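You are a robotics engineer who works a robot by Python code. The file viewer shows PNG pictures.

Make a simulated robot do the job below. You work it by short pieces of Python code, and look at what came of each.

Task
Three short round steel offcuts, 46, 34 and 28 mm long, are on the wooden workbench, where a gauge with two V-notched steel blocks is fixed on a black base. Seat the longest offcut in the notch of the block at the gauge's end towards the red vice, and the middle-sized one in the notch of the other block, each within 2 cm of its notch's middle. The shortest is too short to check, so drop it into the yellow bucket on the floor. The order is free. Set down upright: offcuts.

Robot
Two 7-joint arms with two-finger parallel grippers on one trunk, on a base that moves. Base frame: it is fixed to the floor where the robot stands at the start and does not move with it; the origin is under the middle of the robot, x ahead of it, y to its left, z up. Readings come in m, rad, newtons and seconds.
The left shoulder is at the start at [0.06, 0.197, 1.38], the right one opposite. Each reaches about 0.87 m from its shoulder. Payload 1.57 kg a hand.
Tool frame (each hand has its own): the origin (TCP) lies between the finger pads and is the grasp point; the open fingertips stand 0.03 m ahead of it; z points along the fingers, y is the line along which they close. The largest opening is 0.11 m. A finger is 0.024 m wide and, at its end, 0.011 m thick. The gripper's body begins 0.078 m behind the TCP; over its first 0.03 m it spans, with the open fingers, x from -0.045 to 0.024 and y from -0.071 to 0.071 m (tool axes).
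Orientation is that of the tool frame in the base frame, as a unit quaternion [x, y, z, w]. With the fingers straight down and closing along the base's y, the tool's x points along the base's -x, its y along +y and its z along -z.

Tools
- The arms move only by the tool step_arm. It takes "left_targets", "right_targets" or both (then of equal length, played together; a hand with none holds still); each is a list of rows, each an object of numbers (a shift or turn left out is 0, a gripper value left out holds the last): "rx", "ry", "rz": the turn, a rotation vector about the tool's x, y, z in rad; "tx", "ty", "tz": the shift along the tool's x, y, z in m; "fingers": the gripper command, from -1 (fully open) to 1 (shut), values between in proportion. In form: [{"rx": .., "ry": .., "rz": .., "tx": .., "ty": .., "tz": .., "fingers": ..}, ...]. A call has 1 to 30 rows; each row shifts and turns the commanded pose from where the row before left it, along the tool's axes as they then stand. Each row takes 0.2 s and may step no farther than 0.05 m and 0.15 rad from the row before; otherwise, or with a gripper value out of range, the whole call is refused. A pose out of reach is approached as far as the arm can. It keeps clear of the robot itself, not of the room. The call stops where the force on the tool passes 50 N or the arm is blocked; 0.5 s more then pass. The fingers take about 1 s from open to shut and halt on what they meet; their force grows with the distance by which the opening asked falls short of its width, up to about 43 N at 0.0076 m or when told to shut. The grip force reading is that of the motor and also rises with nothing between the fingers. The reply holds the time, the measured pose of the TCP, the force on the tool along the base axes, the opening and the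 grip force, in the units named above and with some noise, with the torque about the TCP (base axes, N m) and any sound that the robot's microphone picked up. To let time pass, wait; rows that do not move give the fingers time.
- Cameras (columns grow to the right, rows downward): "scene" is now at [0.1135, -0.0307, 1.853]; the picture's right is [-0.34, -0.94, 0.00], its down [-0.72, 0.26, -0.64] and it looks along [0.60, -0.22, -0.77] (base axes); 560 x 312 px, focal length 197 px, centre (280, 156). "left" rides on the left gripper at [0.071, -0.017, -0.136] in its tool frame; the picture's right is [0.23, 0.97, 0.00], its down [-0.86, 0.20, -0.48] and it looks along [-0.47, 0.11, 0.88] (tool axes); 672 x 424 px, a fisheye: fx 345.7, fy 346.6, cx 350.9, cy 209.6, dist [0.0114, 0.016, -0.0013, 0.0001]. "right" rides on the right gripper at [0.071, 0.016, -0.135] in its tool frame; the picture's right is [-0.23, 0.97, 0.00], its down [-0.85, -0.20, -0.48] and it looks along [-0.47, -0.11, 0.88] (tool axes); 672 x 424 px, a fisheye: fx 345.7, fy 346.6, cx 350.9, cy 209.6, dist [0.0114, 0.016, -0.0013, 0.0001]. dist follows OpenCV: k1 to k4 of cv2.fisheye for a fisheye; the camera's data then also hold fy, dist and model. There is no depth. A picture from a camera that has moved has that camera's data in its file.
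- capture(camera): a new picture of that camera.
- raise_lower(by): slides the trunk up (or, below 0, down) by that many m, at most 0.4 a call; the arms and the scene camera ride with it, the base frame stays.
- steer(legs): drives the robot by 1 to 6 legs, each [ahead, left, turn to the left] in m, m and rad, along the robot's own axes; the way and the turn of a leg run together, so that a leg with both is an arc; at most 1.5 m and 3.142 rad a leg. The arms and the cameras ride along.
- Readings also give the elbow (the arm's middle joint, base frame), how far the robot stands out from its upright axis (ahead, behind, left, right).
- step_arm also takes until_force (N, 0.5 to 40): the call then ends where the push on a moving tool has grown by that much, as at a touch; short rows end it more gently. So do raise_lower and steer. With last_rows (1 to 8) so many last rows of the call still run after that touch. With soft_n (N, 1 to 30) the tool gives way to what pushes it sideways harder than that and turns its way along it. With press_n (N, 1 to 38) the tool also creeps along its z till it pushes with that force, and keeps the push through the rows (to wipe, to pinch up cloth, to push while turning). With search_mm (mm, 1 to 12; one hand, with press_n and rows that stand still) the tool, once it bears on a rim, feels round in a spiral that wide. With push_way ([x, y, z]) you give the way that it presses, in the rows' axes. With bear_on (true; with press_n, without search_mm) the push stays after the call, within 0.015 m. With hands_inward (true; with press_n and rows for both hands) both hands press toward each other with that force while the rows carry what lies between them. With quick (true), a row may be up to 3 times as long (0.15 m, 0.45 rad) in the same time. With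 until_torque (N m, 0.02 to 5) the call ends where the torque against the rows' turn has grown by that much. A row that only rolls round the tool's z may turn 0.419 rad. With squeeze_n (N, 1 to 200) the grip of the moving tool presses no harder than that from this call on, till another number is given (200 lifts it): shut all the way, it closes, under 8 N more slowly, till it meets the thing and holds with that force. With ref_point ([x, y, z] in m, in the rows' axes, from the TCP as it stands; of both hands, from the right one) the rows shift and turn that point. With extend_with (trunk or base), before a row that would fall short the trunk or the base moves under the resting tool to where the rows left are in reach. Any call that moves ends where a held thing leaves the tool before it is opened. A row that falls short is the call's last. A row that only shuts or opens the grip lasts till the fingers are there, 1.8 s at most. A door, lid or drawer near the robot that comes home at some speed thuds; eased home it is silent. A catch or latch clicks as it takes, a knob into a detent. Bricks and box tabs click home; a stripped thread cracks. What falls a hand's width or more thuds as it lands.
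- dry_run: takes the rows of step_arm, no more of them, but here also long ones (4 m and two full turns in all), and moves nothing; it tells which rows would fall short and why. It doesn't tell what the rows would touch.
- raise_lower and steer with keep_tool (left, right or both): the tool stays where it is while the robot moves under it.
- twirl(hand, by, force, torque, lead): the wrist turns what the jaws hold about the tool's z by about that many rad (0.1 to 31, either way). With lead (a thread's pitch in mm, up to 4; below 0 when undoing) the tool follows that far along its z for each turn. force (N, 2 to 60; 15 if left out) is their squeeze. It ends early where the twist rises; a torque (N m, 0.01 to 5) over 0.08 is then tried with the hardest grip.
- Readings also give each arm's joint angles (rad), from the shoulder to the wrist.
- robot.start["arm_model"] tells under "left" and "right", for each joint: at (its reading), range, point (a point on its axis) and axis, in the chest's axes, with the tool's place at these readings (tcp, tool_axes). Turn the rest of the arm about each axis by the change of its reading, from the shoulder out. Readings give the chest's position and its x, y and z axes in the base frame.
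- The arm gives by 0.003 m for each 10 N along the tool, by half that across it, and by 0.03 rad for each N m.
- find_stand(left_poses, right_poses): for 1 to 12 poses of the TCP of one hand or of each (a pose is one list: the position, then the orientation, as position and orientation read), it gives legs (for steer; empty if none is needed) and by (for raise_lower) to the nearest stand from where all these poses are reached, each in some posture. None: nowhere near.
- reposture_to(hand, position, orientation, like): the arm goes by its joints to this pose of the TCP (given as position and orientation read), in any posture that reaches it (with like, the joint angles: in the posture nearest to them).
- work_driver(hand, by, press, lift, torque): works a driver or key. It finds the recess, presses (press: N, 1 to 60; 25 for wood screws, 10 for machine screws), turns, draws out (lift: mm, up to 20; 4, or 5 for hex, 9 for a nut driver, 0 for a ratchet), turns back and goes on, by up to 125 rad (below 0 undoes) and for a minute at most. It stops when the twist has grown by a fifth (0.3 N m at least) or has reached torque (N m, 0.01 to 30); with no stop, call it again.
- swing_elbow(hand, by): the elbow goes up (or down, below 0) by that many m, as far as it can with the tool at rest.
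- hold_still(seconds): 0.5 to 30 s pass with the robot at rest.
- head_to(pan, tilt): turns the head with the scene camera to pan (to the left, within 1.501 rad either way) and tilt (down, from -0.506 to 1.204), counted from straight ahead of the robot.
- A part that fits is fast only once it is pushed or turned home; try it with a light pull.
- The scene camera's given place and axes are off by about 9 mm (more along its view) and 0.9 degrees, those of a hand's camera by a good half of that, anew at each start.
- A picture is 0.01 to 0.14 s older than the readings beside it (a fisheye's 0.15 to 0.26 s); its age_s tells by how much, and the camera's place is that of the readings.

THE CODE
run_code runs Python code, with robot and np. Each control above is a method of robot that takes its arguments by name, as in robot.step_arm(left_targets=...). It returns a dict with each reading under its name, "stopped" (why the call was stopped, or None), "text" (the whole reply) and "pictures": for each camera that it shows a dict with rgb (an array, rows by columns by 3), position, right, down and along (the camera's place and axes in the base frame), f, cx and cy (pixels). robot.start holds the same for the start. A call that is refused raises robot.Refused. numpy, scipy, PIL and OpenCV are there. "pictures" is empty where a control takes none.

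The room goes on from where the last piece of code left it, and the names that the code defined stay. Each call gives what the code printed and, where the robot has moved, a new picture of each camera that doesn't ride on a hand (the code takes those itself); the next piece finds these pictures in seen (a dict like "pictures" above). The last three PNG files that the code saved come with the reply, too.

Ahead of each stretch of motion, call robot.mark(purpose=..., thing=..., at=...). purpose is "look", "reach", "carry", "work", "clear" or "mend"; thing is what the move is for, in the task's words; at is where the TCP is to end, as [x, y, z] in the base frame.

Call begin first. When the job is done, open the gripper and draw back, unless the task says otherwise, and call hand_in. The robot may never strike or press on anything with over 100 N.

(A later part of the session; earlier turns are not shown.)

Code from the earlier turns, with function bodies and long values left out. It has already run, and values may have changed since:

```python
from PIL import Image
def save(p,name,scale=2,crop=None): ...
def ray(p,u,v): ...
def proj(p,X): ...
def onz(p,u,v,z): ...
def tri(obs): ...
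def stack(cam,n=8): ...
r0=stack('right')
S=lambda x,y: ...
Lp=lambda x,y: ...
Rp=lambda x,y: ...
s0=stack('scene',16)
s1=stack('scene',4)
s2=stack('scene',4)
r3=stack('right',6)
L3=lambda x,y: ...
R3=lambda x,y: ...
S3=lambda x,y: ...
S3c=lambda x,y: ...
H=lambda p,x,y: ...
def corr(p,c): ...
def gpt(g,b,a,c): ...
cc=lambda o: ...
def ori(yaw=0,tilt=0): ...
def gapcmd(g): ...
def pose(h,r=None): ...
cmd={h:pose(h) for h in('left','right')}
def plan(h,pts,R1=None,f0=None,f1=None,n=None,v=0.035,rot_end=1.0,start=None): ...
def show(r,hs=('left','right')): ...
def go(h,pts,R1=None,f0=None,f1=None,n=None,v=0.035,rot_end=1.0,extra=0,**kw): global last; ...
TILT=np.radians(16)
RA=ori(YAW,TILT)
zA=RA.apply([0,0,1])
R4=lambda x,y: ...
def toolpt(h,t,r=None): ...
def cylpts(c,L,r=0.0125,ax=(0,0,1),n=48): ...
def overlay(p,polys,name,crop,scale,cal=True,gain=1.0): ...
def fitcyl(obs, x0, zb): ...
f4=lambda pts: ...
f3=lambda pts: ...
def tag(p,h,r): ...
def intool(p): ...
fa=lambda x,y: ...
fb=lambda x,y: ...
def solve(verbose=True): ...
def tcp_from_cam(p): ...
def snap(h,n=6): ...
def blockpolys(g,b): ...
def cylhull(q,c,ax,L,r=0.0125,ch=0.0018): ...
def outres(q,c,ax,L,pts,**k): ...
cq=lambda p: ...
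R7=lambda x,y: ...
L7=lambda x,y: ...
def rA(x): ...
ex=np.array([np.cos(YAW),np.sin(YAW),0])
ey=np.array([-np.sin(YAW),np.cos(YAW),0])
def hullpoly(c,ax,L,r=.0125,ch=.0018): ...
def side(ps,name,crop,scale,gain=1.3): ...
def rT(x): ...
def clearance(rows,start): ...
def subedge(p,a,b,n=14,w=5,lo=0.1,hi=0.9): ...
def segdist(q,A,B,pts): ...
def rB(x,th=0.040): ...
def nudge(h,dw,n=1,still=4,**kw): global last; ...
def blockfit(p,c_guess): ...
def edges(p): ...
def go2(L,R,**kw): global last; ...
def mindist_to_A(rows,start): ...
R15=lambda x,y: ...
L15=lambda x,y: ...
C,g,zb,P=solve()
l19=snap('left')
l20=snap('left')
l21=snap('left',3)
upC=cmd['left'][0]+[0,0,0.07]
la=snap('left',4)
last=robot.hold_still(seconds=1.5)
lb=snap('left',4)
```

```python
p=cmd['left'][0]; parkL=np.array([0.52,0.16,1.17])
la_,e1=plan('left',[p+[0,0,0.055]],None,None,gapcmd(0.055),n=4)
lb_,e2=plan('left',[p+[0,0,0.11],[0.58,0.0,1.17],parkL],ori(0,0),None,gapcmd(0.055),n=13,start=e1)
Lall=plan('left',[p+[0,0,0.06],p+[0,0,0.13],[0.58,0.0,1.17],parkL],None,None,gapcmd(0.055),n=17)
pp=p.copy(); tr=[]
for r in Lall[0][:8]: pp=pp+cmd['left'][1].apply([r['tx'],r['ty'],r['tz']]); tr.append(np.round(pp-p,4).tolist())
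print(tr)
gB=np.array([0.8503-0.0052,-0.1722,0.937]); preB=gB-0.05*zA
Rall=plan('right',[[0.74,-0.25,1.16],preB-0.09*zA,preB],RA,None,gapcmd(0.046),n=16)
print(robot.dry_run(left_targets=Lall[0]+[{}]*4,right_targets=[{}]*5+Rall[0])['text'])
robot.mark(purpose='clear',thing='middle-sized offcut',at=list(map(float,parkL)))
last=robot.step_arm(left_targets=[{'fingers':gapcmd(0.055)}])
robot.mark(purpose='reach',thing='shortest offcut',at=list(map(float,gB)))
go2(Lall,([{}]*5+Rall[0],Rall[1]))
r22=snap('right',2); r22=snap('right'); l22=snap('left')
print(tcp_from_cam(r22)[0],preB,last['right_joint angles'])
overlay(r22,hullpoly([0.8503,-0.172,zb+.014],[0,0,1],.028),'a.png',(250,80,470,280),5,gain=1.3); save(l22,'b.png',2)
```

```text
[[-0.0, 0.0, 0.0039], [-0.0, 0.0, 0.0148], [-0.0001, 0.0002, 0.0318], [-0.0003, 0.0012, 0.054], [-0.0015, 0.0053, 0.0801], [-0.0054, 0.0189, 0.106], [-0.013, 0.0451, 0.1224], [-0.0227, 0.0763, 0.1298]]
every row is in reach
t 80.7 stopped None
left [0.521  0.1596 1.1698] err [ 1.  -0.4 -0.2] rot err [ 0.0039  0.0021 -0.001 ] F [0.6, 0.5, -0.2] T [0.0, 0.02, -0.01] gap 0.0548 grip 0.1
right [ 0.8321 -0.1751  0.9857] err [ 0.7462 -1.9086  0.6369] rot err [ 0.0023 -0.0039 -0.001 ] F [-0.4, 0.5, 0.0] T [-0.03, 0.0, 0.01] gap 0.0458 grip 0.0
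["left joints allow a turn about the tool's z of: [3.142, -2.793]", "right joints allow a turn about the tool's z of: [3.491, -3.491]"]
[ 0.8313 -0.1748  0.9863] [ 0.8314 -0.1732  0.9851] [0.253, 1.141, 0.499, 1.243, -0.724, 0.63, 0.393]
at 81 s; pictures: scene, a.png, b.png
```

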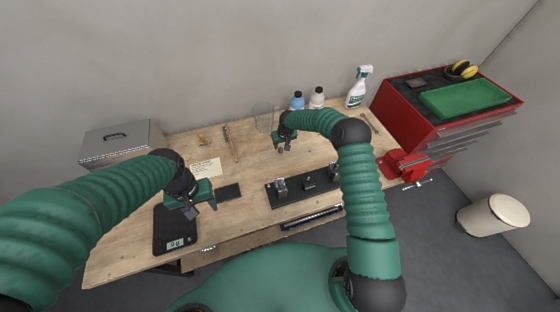

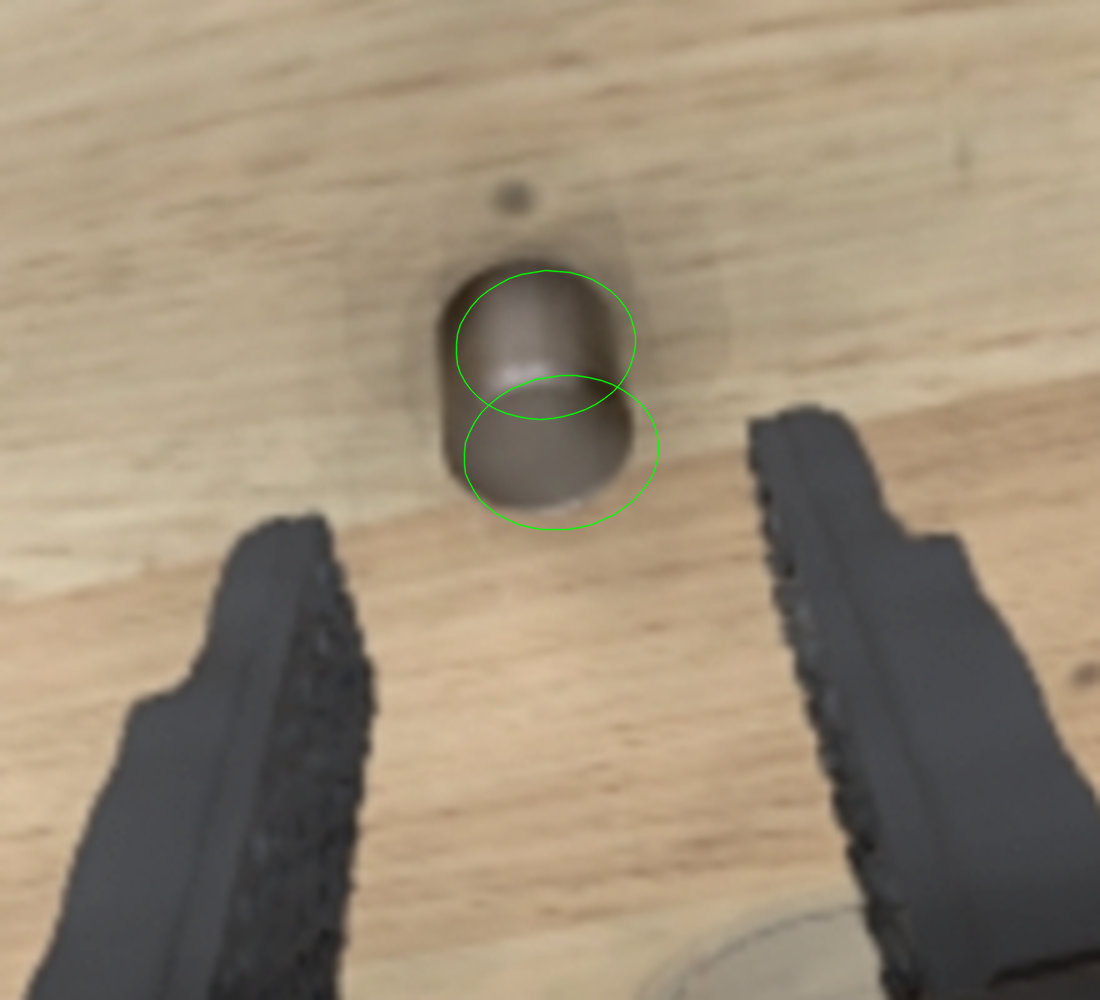

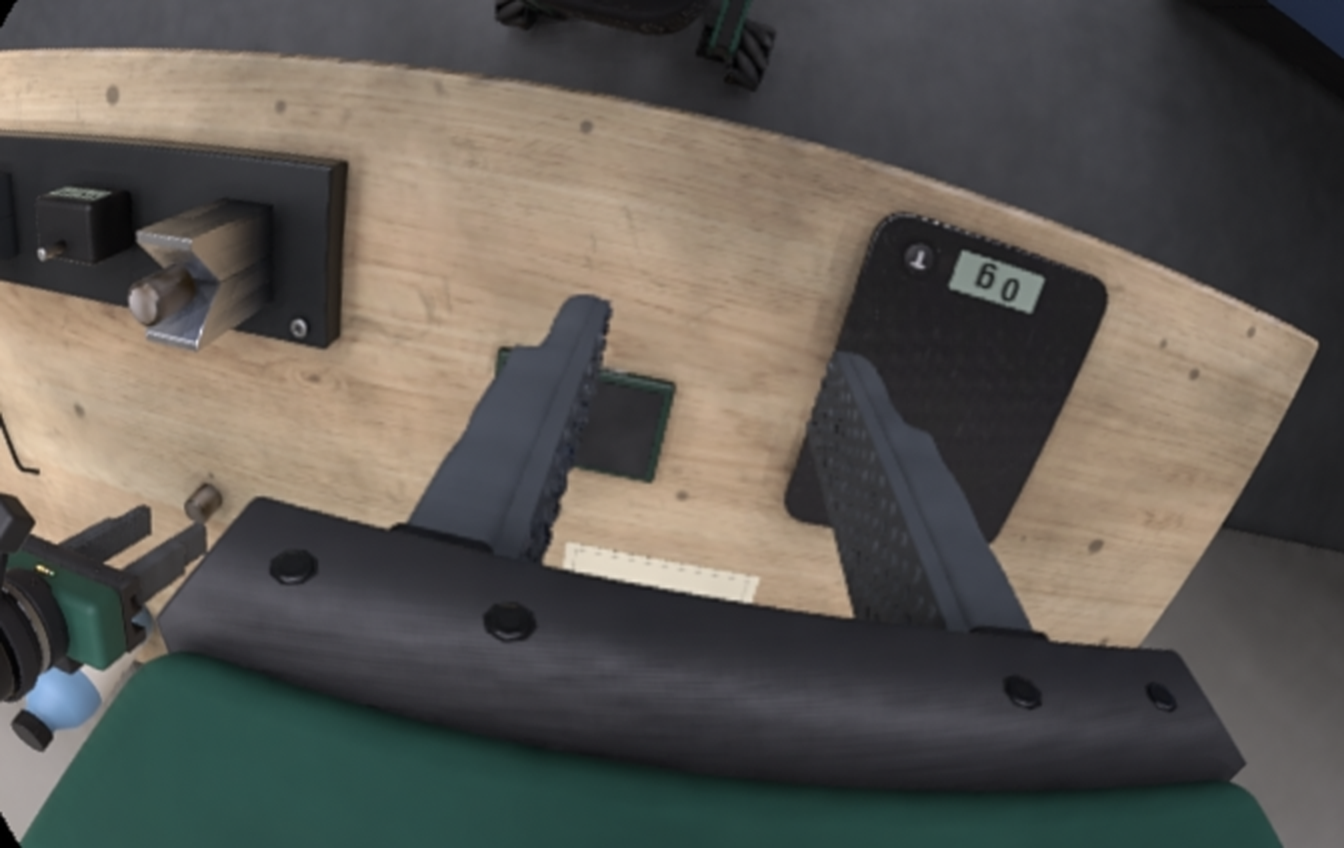

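```python
cmd['right']=(np.array([0.8317,-0.175,0.986]),cmd['right'][1])
gB=np.array([0.848-0.0052,-0.1748,0.937])
robot.mark(purpose='reach',thing='shortest offcut',at=list(map(float,gB)))
go('right',[gB],n=4,extra=1)
last=robot.step_arm(right_targets=[{'fingers':1.0}]); show(last,('right',))
r23=snap('right',2); r23=snap('right',4); save(r23,'a.png',7,(295,130,435,260))
```

```text
t 81.9 stopped None
right [ 0.8436 -0.1751  0.9386] err [ 0.8 -0.3  1.6] rot err [ 0.0023 -0.0039 -0.001 ] F [0.1, -0.5, -0.2] T [0.01, -0.02, -0.03] gap 0.0458 grip 0.0
["right joints allow a turn about the tool's z of: [3.491, -3.491]"]
t 82.7 stopped None
right [ 0.8437 -0.175   0.9376] err [ 0.9 -0.2  0.6] rot err [ 0.0024  0.0004 -0.003 ] F [-1.4, 0.3, 0.0] T [0.01, -0.01, 0.04] gap 0.0237 grip 43.1
["right joints allow a turn about the tool's z of: [3.491, -3.491]"]
at 83 s; pictures: scene, a.png
```

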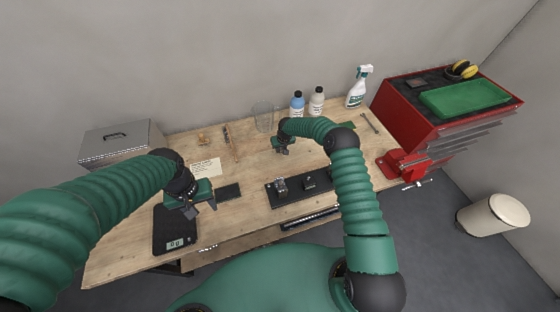

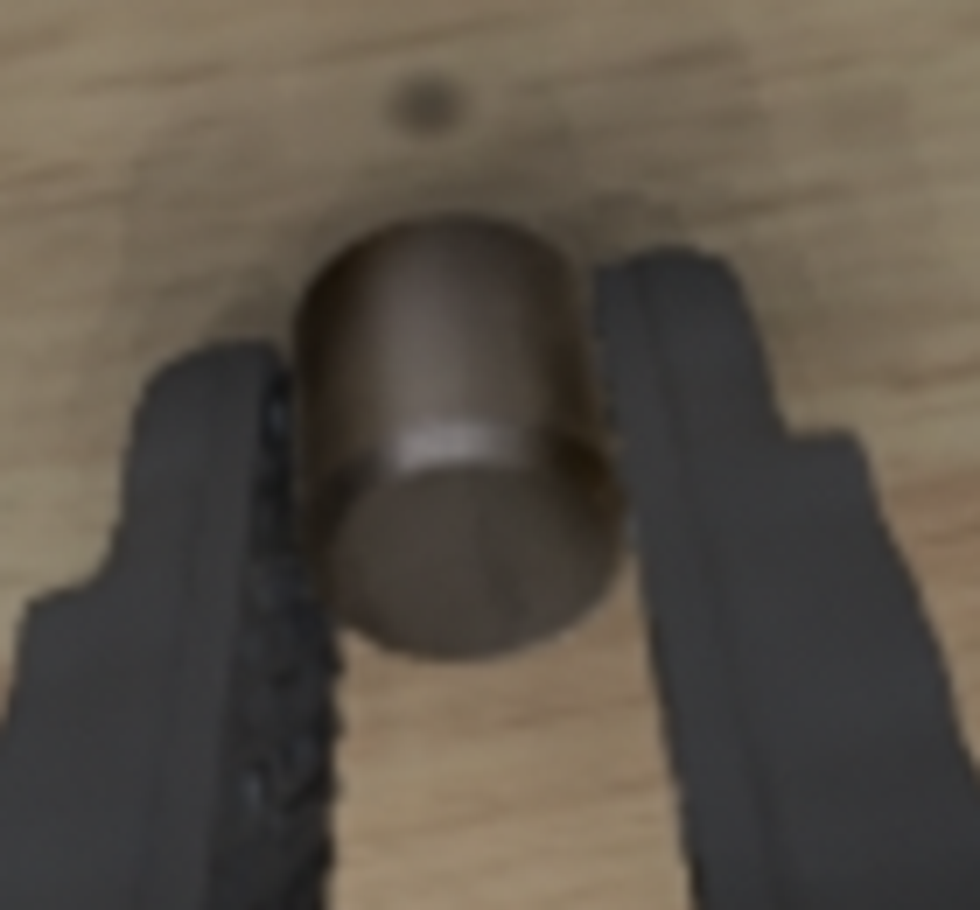

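```python
carry=np.array([0.55,-0.24,1.15])
robot.mark(purpose='carry',thing='shortest offcut',at=list(map(float,carry)))
p=cmd['right'][0]
go('right',[p+[-0.005,-0.002,0.06]],n=5)
ra=snap('right',2); ra=snap('right',3)
eb=lambda q:subedge(q,(351,223),(367,224),n=4,w=4)[:,1].mean()
print(eb(r23),eb(ra))
if abs(eb(r23)-eb(ra))<1.5 and not last['stopped']:
    go('right',[[0.81,-0.20,1.12],[0.70,-0.24,1.15],carry],ori(0,TILT),n=15)
r24=snap('right',2); r24=snap('right',4); print(eb(r24),last['stands out'],last['right_elbow'],last['left_elbow'])
s24=snap('scene',12); save(s24,'a.png',10,(255,140,365,215)); save(r24,'b.png',2)
```

```text
t 84.1 stopped None
right [ 0.8366 -0.1762  0.9972] err [-1.2  0.6  0.2] rot err [ 0.0024  0.0004 -0.003 ] F [0.1, 0.2, -0.9] T [-0.02, -0.02, 0.03] gap 0.0237 grip 42.7
["right joints allow a turn about the tool's z of: [3.491, -3.491]"]
224.32339337724838 224.09883154708973
t 87.5 stopped None
right [ 0.5498 -0.2389  1.1488] err [-0.2  1.1 -1.2] rot err [ 0.0023 -0.0057 -0.0017] F [-0.5, 0.2, -0.6] T [0.03, -0.02, 0.03] gap 0.0237 grip 43.4
["right joints allow a turn about the tool's z of: [3.142, -4.014]"]
223.89922103139315 [0.41, 0.31, 0.271, 0.294] [0.2573, -0.2092, 1.6018] [0.2688, 0.1952, 1.5987]
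at 87 s; pictures: scene, a.png, b.png
```

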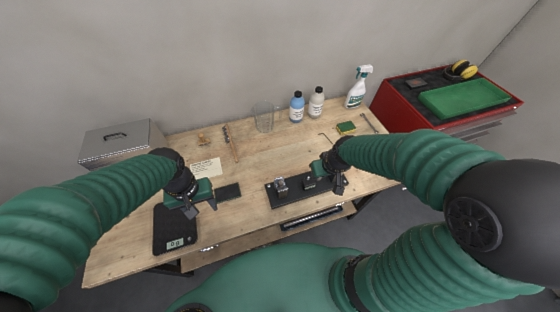

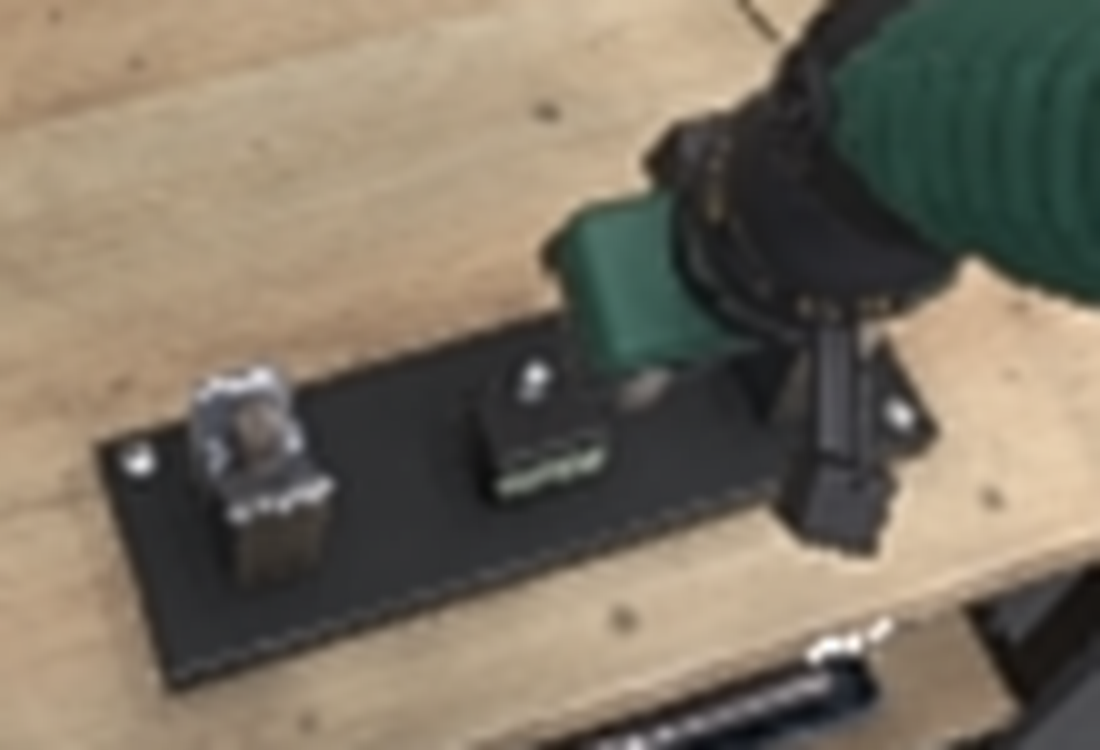

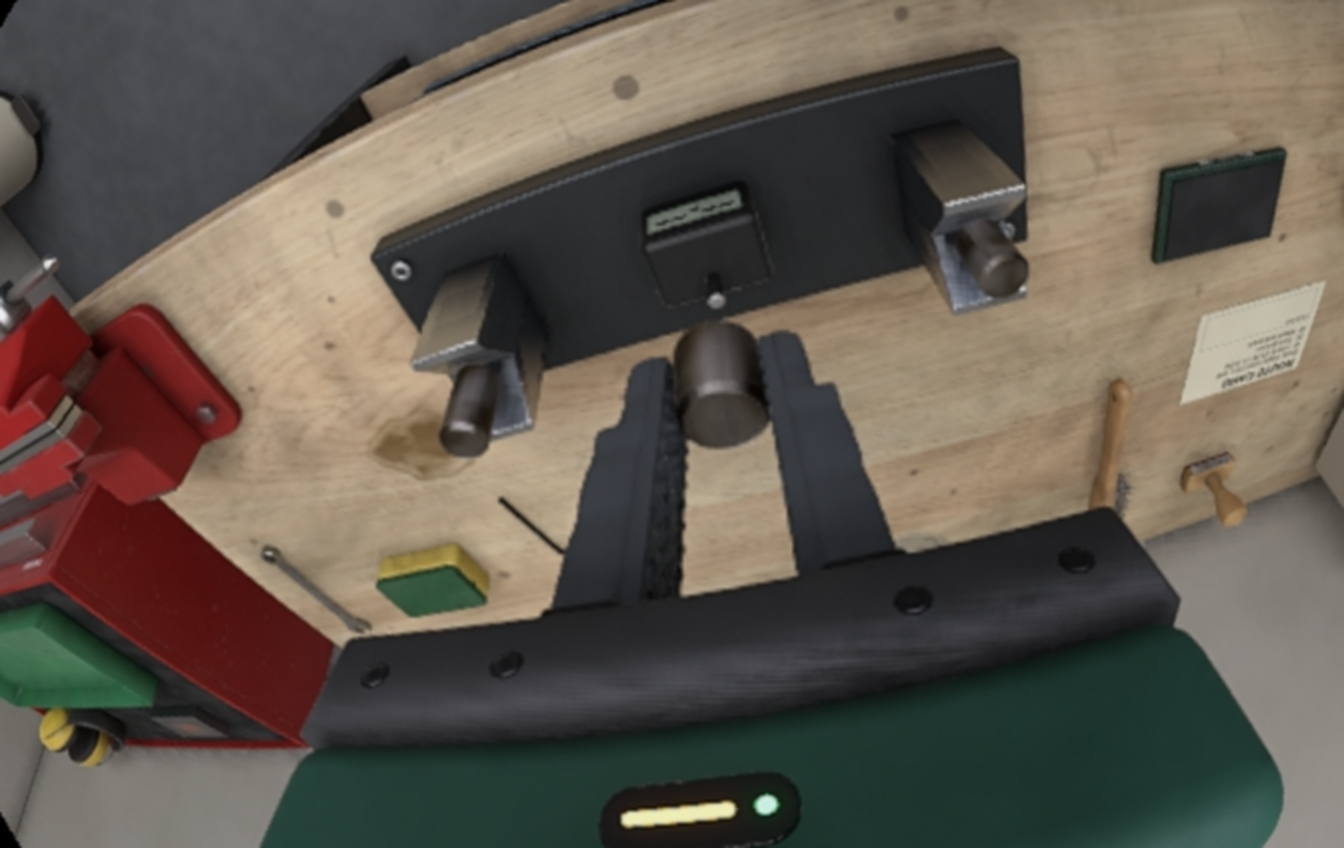

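```python
robot.mark(purpose='carry',thing='shortest offcut to the yellow bucket',at=[-0.24,-0.39,1.15])
robot.head_to(pan=-1.3,tilt=0.7)
last=robot.steer(legs=[[-0.16,0,0],[0,0,-1.57]]); print(last['text'])
s25=snap('scene',6); save(s25,'a.png',3)
```

```text
clock: 94.3
left_position: [0.1663, -0.3595, 1.1706]
left_orientation: [0.68, 0.734, 0.001, 0.001]
left_contact_force: [-0.5, 0.3, -0.8]
left_wrist_torque: [0.01, 0.03, -0.03]
left_finger_gap: 0.0548
left_grip_force: 0.1
left_joint angles: [0.112, 0.049, 0.243, 2.271, -0.021, 0.824, 0.213]
left_elbow: [0.198, -0.1095, 1.5982]
right_position: [-0.2343, -0.3905, 1.1482]
right_orientation: [0.699, 0.701, -0.099, 0.101]
right_contact_force: [0.5, -0.4, -1.1]
right_wrist_torque: [0.01, -0.01, -0.01]
right_finger_gap: 0.0237
right_grip_force: 42.9
right_joint angles: [1.206, 0.019, 1.052, 2.443, 0.07, 0.405, -0.211]
right_elbow: [-0.2039, -0.0998, 1.5997]
trunk travel left (down, up): [-0.785, 0.205]
robot x, y, heading: [0.0054, 0.0022, -1.559]
stands out: [0.409, 0.329, 0.301, 0.298]
chest position: [0.0022, -0.0019, 1.2897]
chest axes: [[0.0071, -1.0, -0.0014], [1.0, 0.0071, 0.0007], [-0.0007, -0.0014, 1.0]]
head pan, tilt: [-1.299, 0.698]
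at 94 s; pictures: scene, a.png
```

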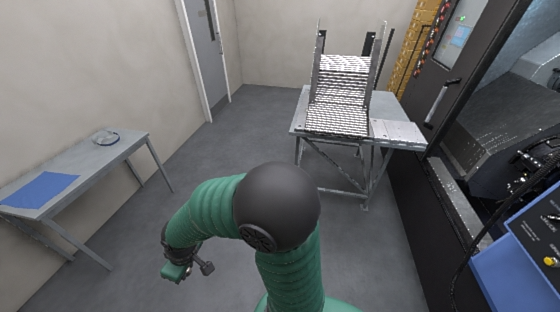

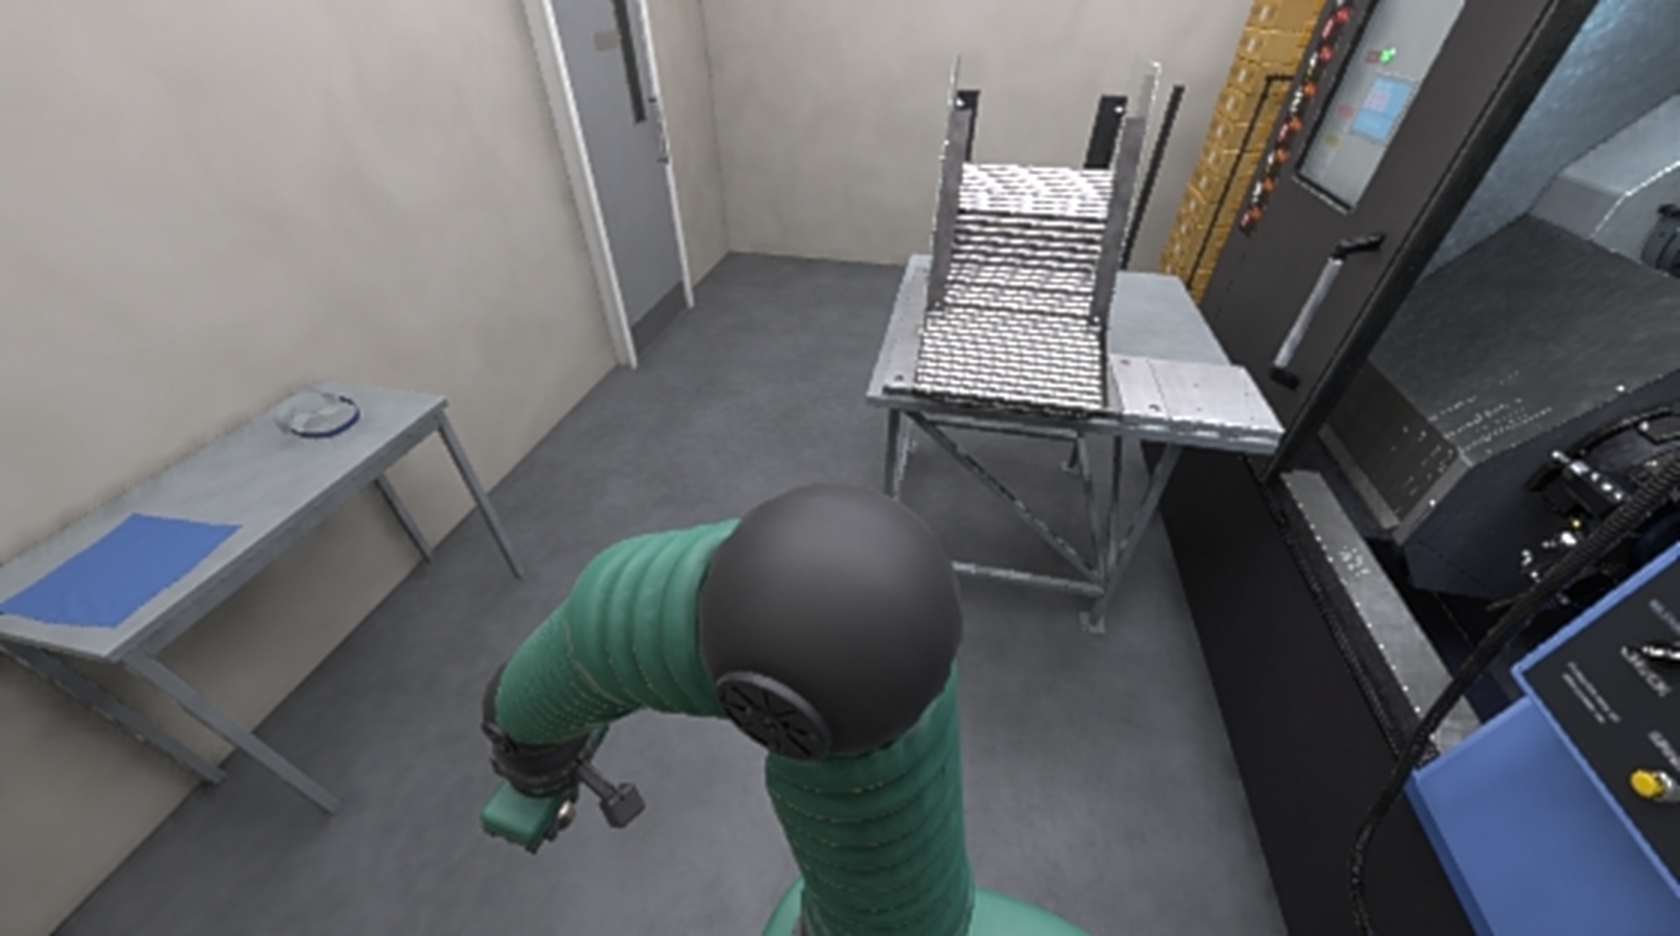

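```python
r25=snap('right',3); l25=snap('left',3)
Image.fromarray(np.concatenate([r25['rgb'],l25['rgb']],0)).resize((1008,1272),Image.LANCZOS).save('a.png')
save(r0,'b.png',12,(575,90,672,150))
for z in (0,0.15,0.3,0.45): print(z,onz(cq(r0),619,123,z))
for n,uv in dict(leg1=(1095,628),tablecorner=(868,402),wall=(728,252),elb1=(700,620),elb2=(830,490),elb3=(955,620),elb4=(870,880)).items(): print(n,onz(s25,uv[0]/3,uv[1]/3,0 if n!='tablecorner' else 0.85))
save(s25,'c.png',8,(270,70,420,220))
```

```text
0 [0.8197 0.9599 0.    ]
0.15 [0.7595 0.8272 0.15  ]
0.3 [0.6994 0.6945 0.3   ]
0.45 [0.6392 0.5618 0.45  ]
leg1 [-1.5267  0.471   0.    ]
tablecorner [-1.4505 -0.3653  0.85  ]
wall [-4.5359 -2.294   0.    ]
elb1 [-1.1713 -0.8878  0.    ]
elb2 [-1.9634 -0.6399  0.    ]
elb3 [-1.4235 -0.01    0.    ]
elb4 [-0.5705 -0.1144  0.    ]
at 94 s; pictures: a.png, b.png, c.png
```

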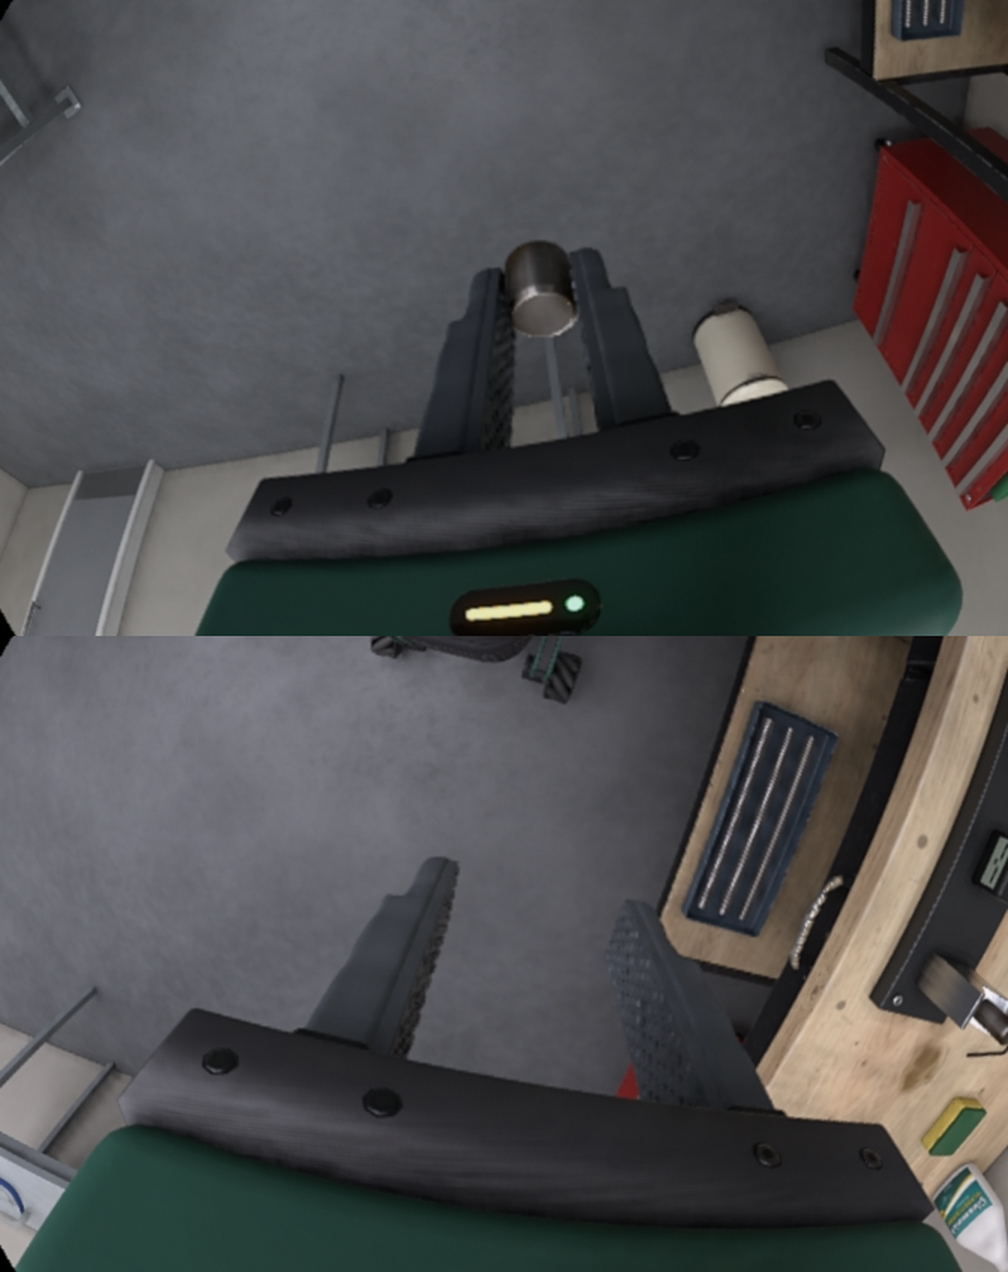

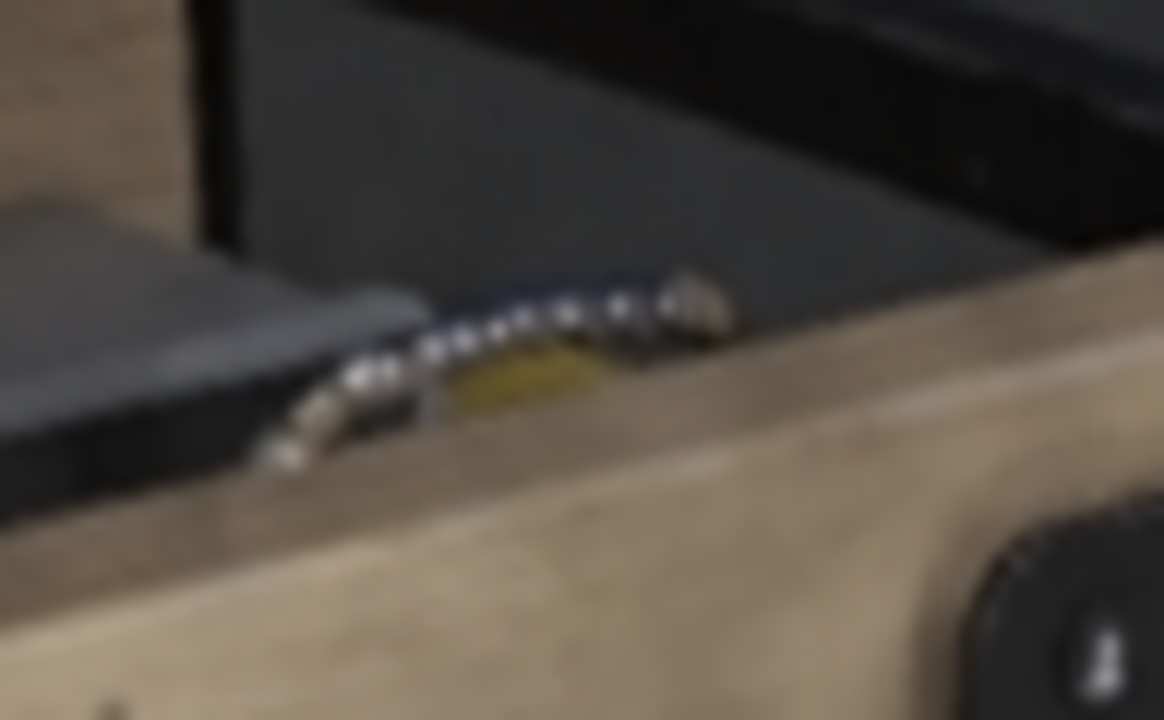

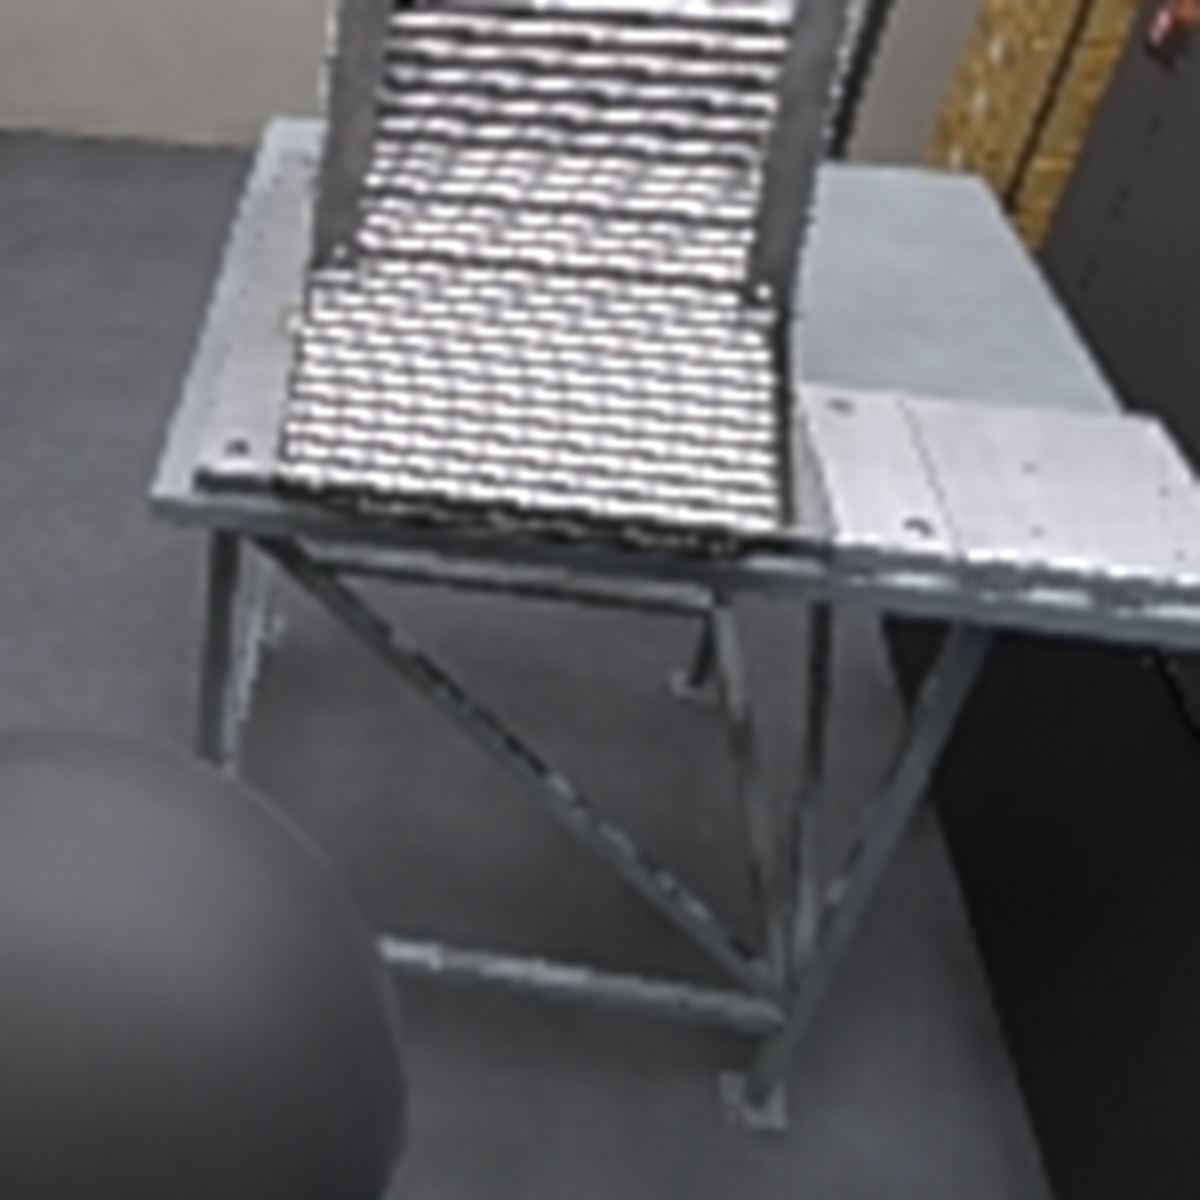

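```python
for p in (s1,s2,s25,s24): p['cam']='s'
T3=lambda p,x,y:(cq(p),x/3,y/3)
print('yellow button',tri([T3(s1,310,658),T3(s25,1648,783)]))
print('panel lower left',tri([T3(s1,190,708),T3(s25,1513,668)]))
print('machine foot corner',onz(*T3(s1,732,768),0),onz(*T3(s1,200,935),0),onz(*T3(s25,1290,935),0),onz(*T3(s25,1160,520),0))
print('bench corners',onz(*T3(s1,970,638),0.9015),onz(*T3(s1,1178,583),0.9015),onz(cq(l22),1317/2,343/2,0.9015),onz(cq(l22),1140/2,645/2,0.9015))
print('room corner',onz(*T3(s1,863,367),0),onz(*T3(s1,1028,617),0),onz(*T3(s1,676,393),0))
print('bench foot',onz(cq(r0),1120/2,135/2,0.03),onz(cq(r3),1133/2,64/2,0.03),'shelf corner',tri([(cq(r0),1177/2,151/2),(cq(r3),1201/2,69/2),T3(s0,520,875)]))
def onplane(p,u,v,P0,n):
    d=ray(p,u,v); return p['position']+d*((np.array(P0)-p['position'])@n)/(d@n)
for y in (0.75,0.8,0.9): print(y,[onplane(*T3(s1,*uv),[0,y,0],ey) for uv in[(543,622),(300,100),(590,708),(700,682),(563,460)]])
save(s1,'a.png',6,(170,130,400,312))
```

```text
yellow button (array([-0.6107,  0.7494,  1.0797]), [array([-0., -0.]), array([-0.,  0.])])
panel lower left (array([-0.7876,  0.7352,  1.0315]), [array([-0.1, -0. ]), array([-0.1,  0.1])])
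machine foot corner [-0.0891  0.9381  0.    ] [-1.4366  0.8249  0.    ] [-0.7424  0.8976  0.    ] [-2.1817  0.7766  0.    ]
bench corners [0.4404 0.6692 0.9015] [0.9121 0.6974 0.9015] [0.4425 0.6604 0.9015] [0.7719 0.6888 0.9015]
room corner [0.9079 3.1752 0.    ] [1.0518 1.2469 0.    ] [-0.2235  3.128   0.    ]
bench foot [0.5073 0.5766 0.03  ] [0.5119 0.5661 0.03  ] shelf corner (array([0.5138, 0.5996, 0.2106]), [array([-0.1, -0.8]), array([-0.1, -0.1]), array([-0.1, -0.5])])
0.75 [array([-0.2753,  0.731 ,  1.0906]), array([-0.2502,  0.7327,  1.789 ]), array([-0.274 ,  0.7311,  0.8236]), array([-0.0739,  0.7449,  0.8142]), array([-0.1615,  0.7388,  1.3907])]
0.8 [array([-0.3   ,  0.7793,  1.0319]), array([-0.273 ,  0.7811,  1.783 ]), array([-0.2986,  0.7794,  0.7449]), array([-0.0835,  0.7942,  0.7347]), array([-0.1776,  0.7877,  1.3546])]
0.9 [array([-0.3493,  0.8759,  0.9147]), array([-0.3186,  0.878 ,  1.7709]), array([-0.3477,  0.876 ,  0.5874]), array([-0.1025,  0.8929,  0.5759]), array([-0.2098,  0.8855,  1.2826])]
at 94 s; pictures: a.png
```

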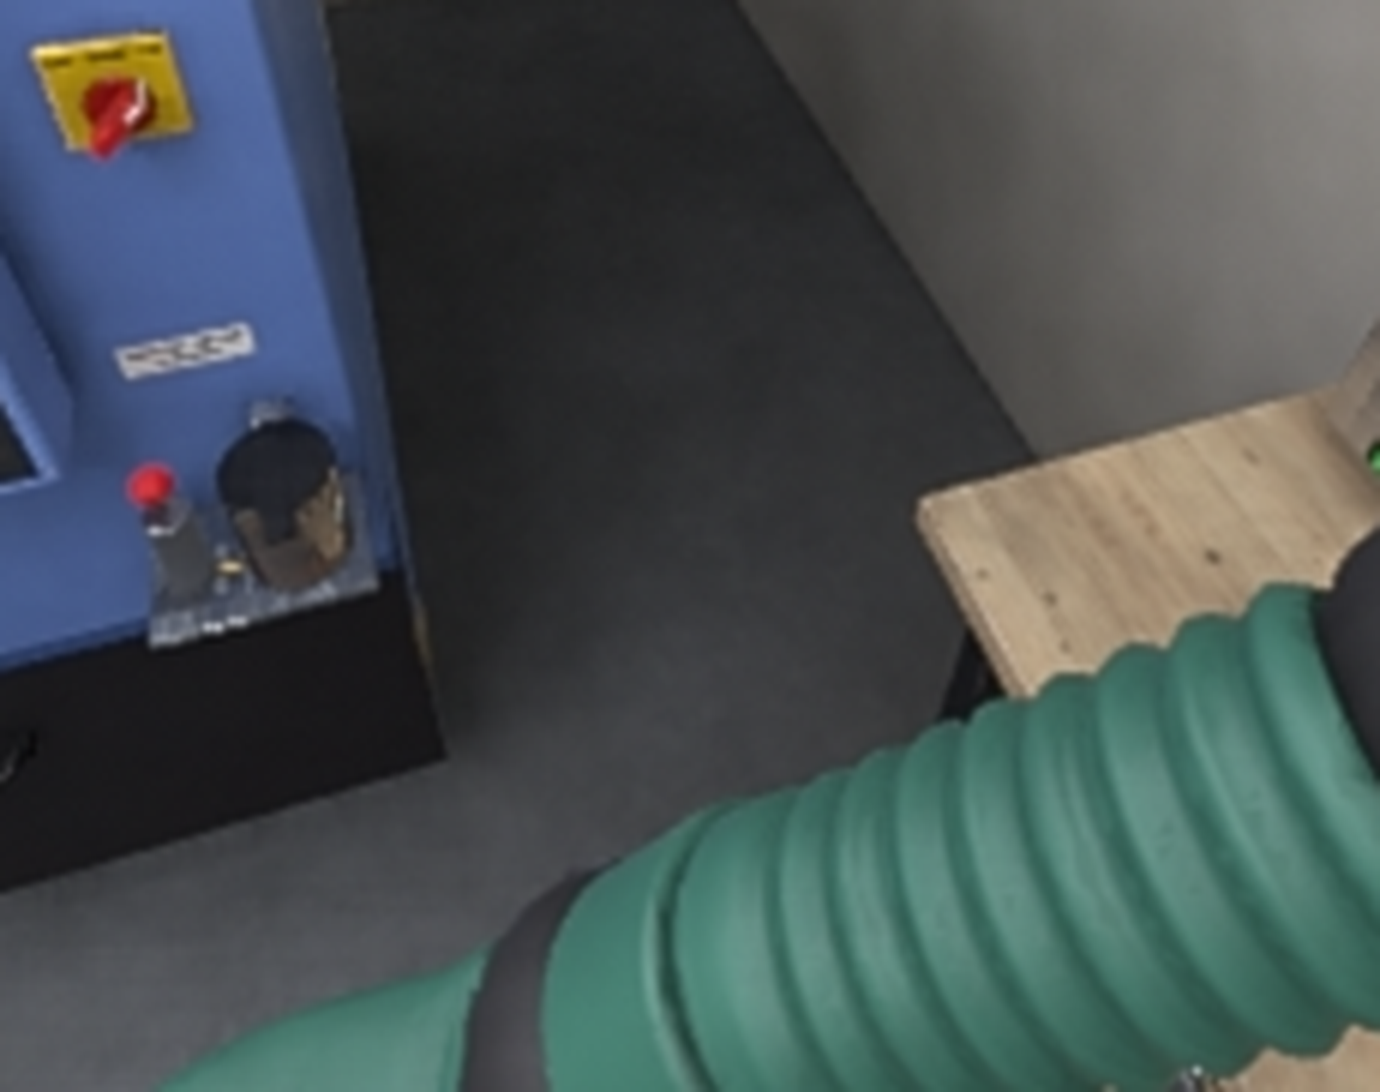

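```python
robot.mark(purpose='carry',thing='shortest offcut to the yellow bucket',at=[0.43,0.64,1.15])
robot.head_to(pan=-0.1,tilt=0.95)
last=robot.steer(legs=[[0,0,1.559+1.047],[0.38,0.195,0]]); print(last['text'])
s26=snap('scene',6); r26=snap('right',2); r26=snap('right',4); l26=snap('left',4)
save(s26,'a.png',3); save(r26,'b.png',2); save(l26,'c.png',2)
```

```text
clock: 105.4
left_position: [0.1107, 0.8185, 1.1694]
left_orientation: [-0.509, 0.861, 0.001, -0.001]
left_contact_force: [0.7, -0.4, -0.3]
left_wrist_torque: [0.01, 0.02, -0.04]
left_finger_gap: 0.0548
left_grip_force: 0.1
left_joint angles: [0.112, 0.049, 0.243, 2.271, -0.019, 0.824, 0.213]
left_elbow: [-0.0516, 0.6297, 1.5975]
right_position: [0.461, 0.626, 1.1493]
right_orientation: [-0.471, 0.871, 0.068, 0.124]
right_contact_force: [0.5, 0.0, -0.4]
right_wrist_torque: [0.0, 0.0, 0.0]
right_finger_gap: 0.0237
right_grip_force: 42.9
right_joint angles: [1.206, 0.019, 1.054, 2.443, 0.072, 0.407, -0.211]
right_elbow: [0.2774, 0.3982, 1.598]
trunk travel left (down, up): [-0.785, 0.205]
robot x, y, heading: [0.0473, 0.432, 0.997]
stands out: [0.409, 0.322, 0.308, 0.299]
chest position: [0.0497, 0.431, 1.2896]
chest axes: [[0.5437, 0.8393, -0.0013], [-0.8393, 0.5437, 0.0002], [0.0009, 0.0009, 1.0]]
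head pan, tilt: [-0.098, 0.948]
at 105 s; pictures: scene, a.png, b.png, c.png
```

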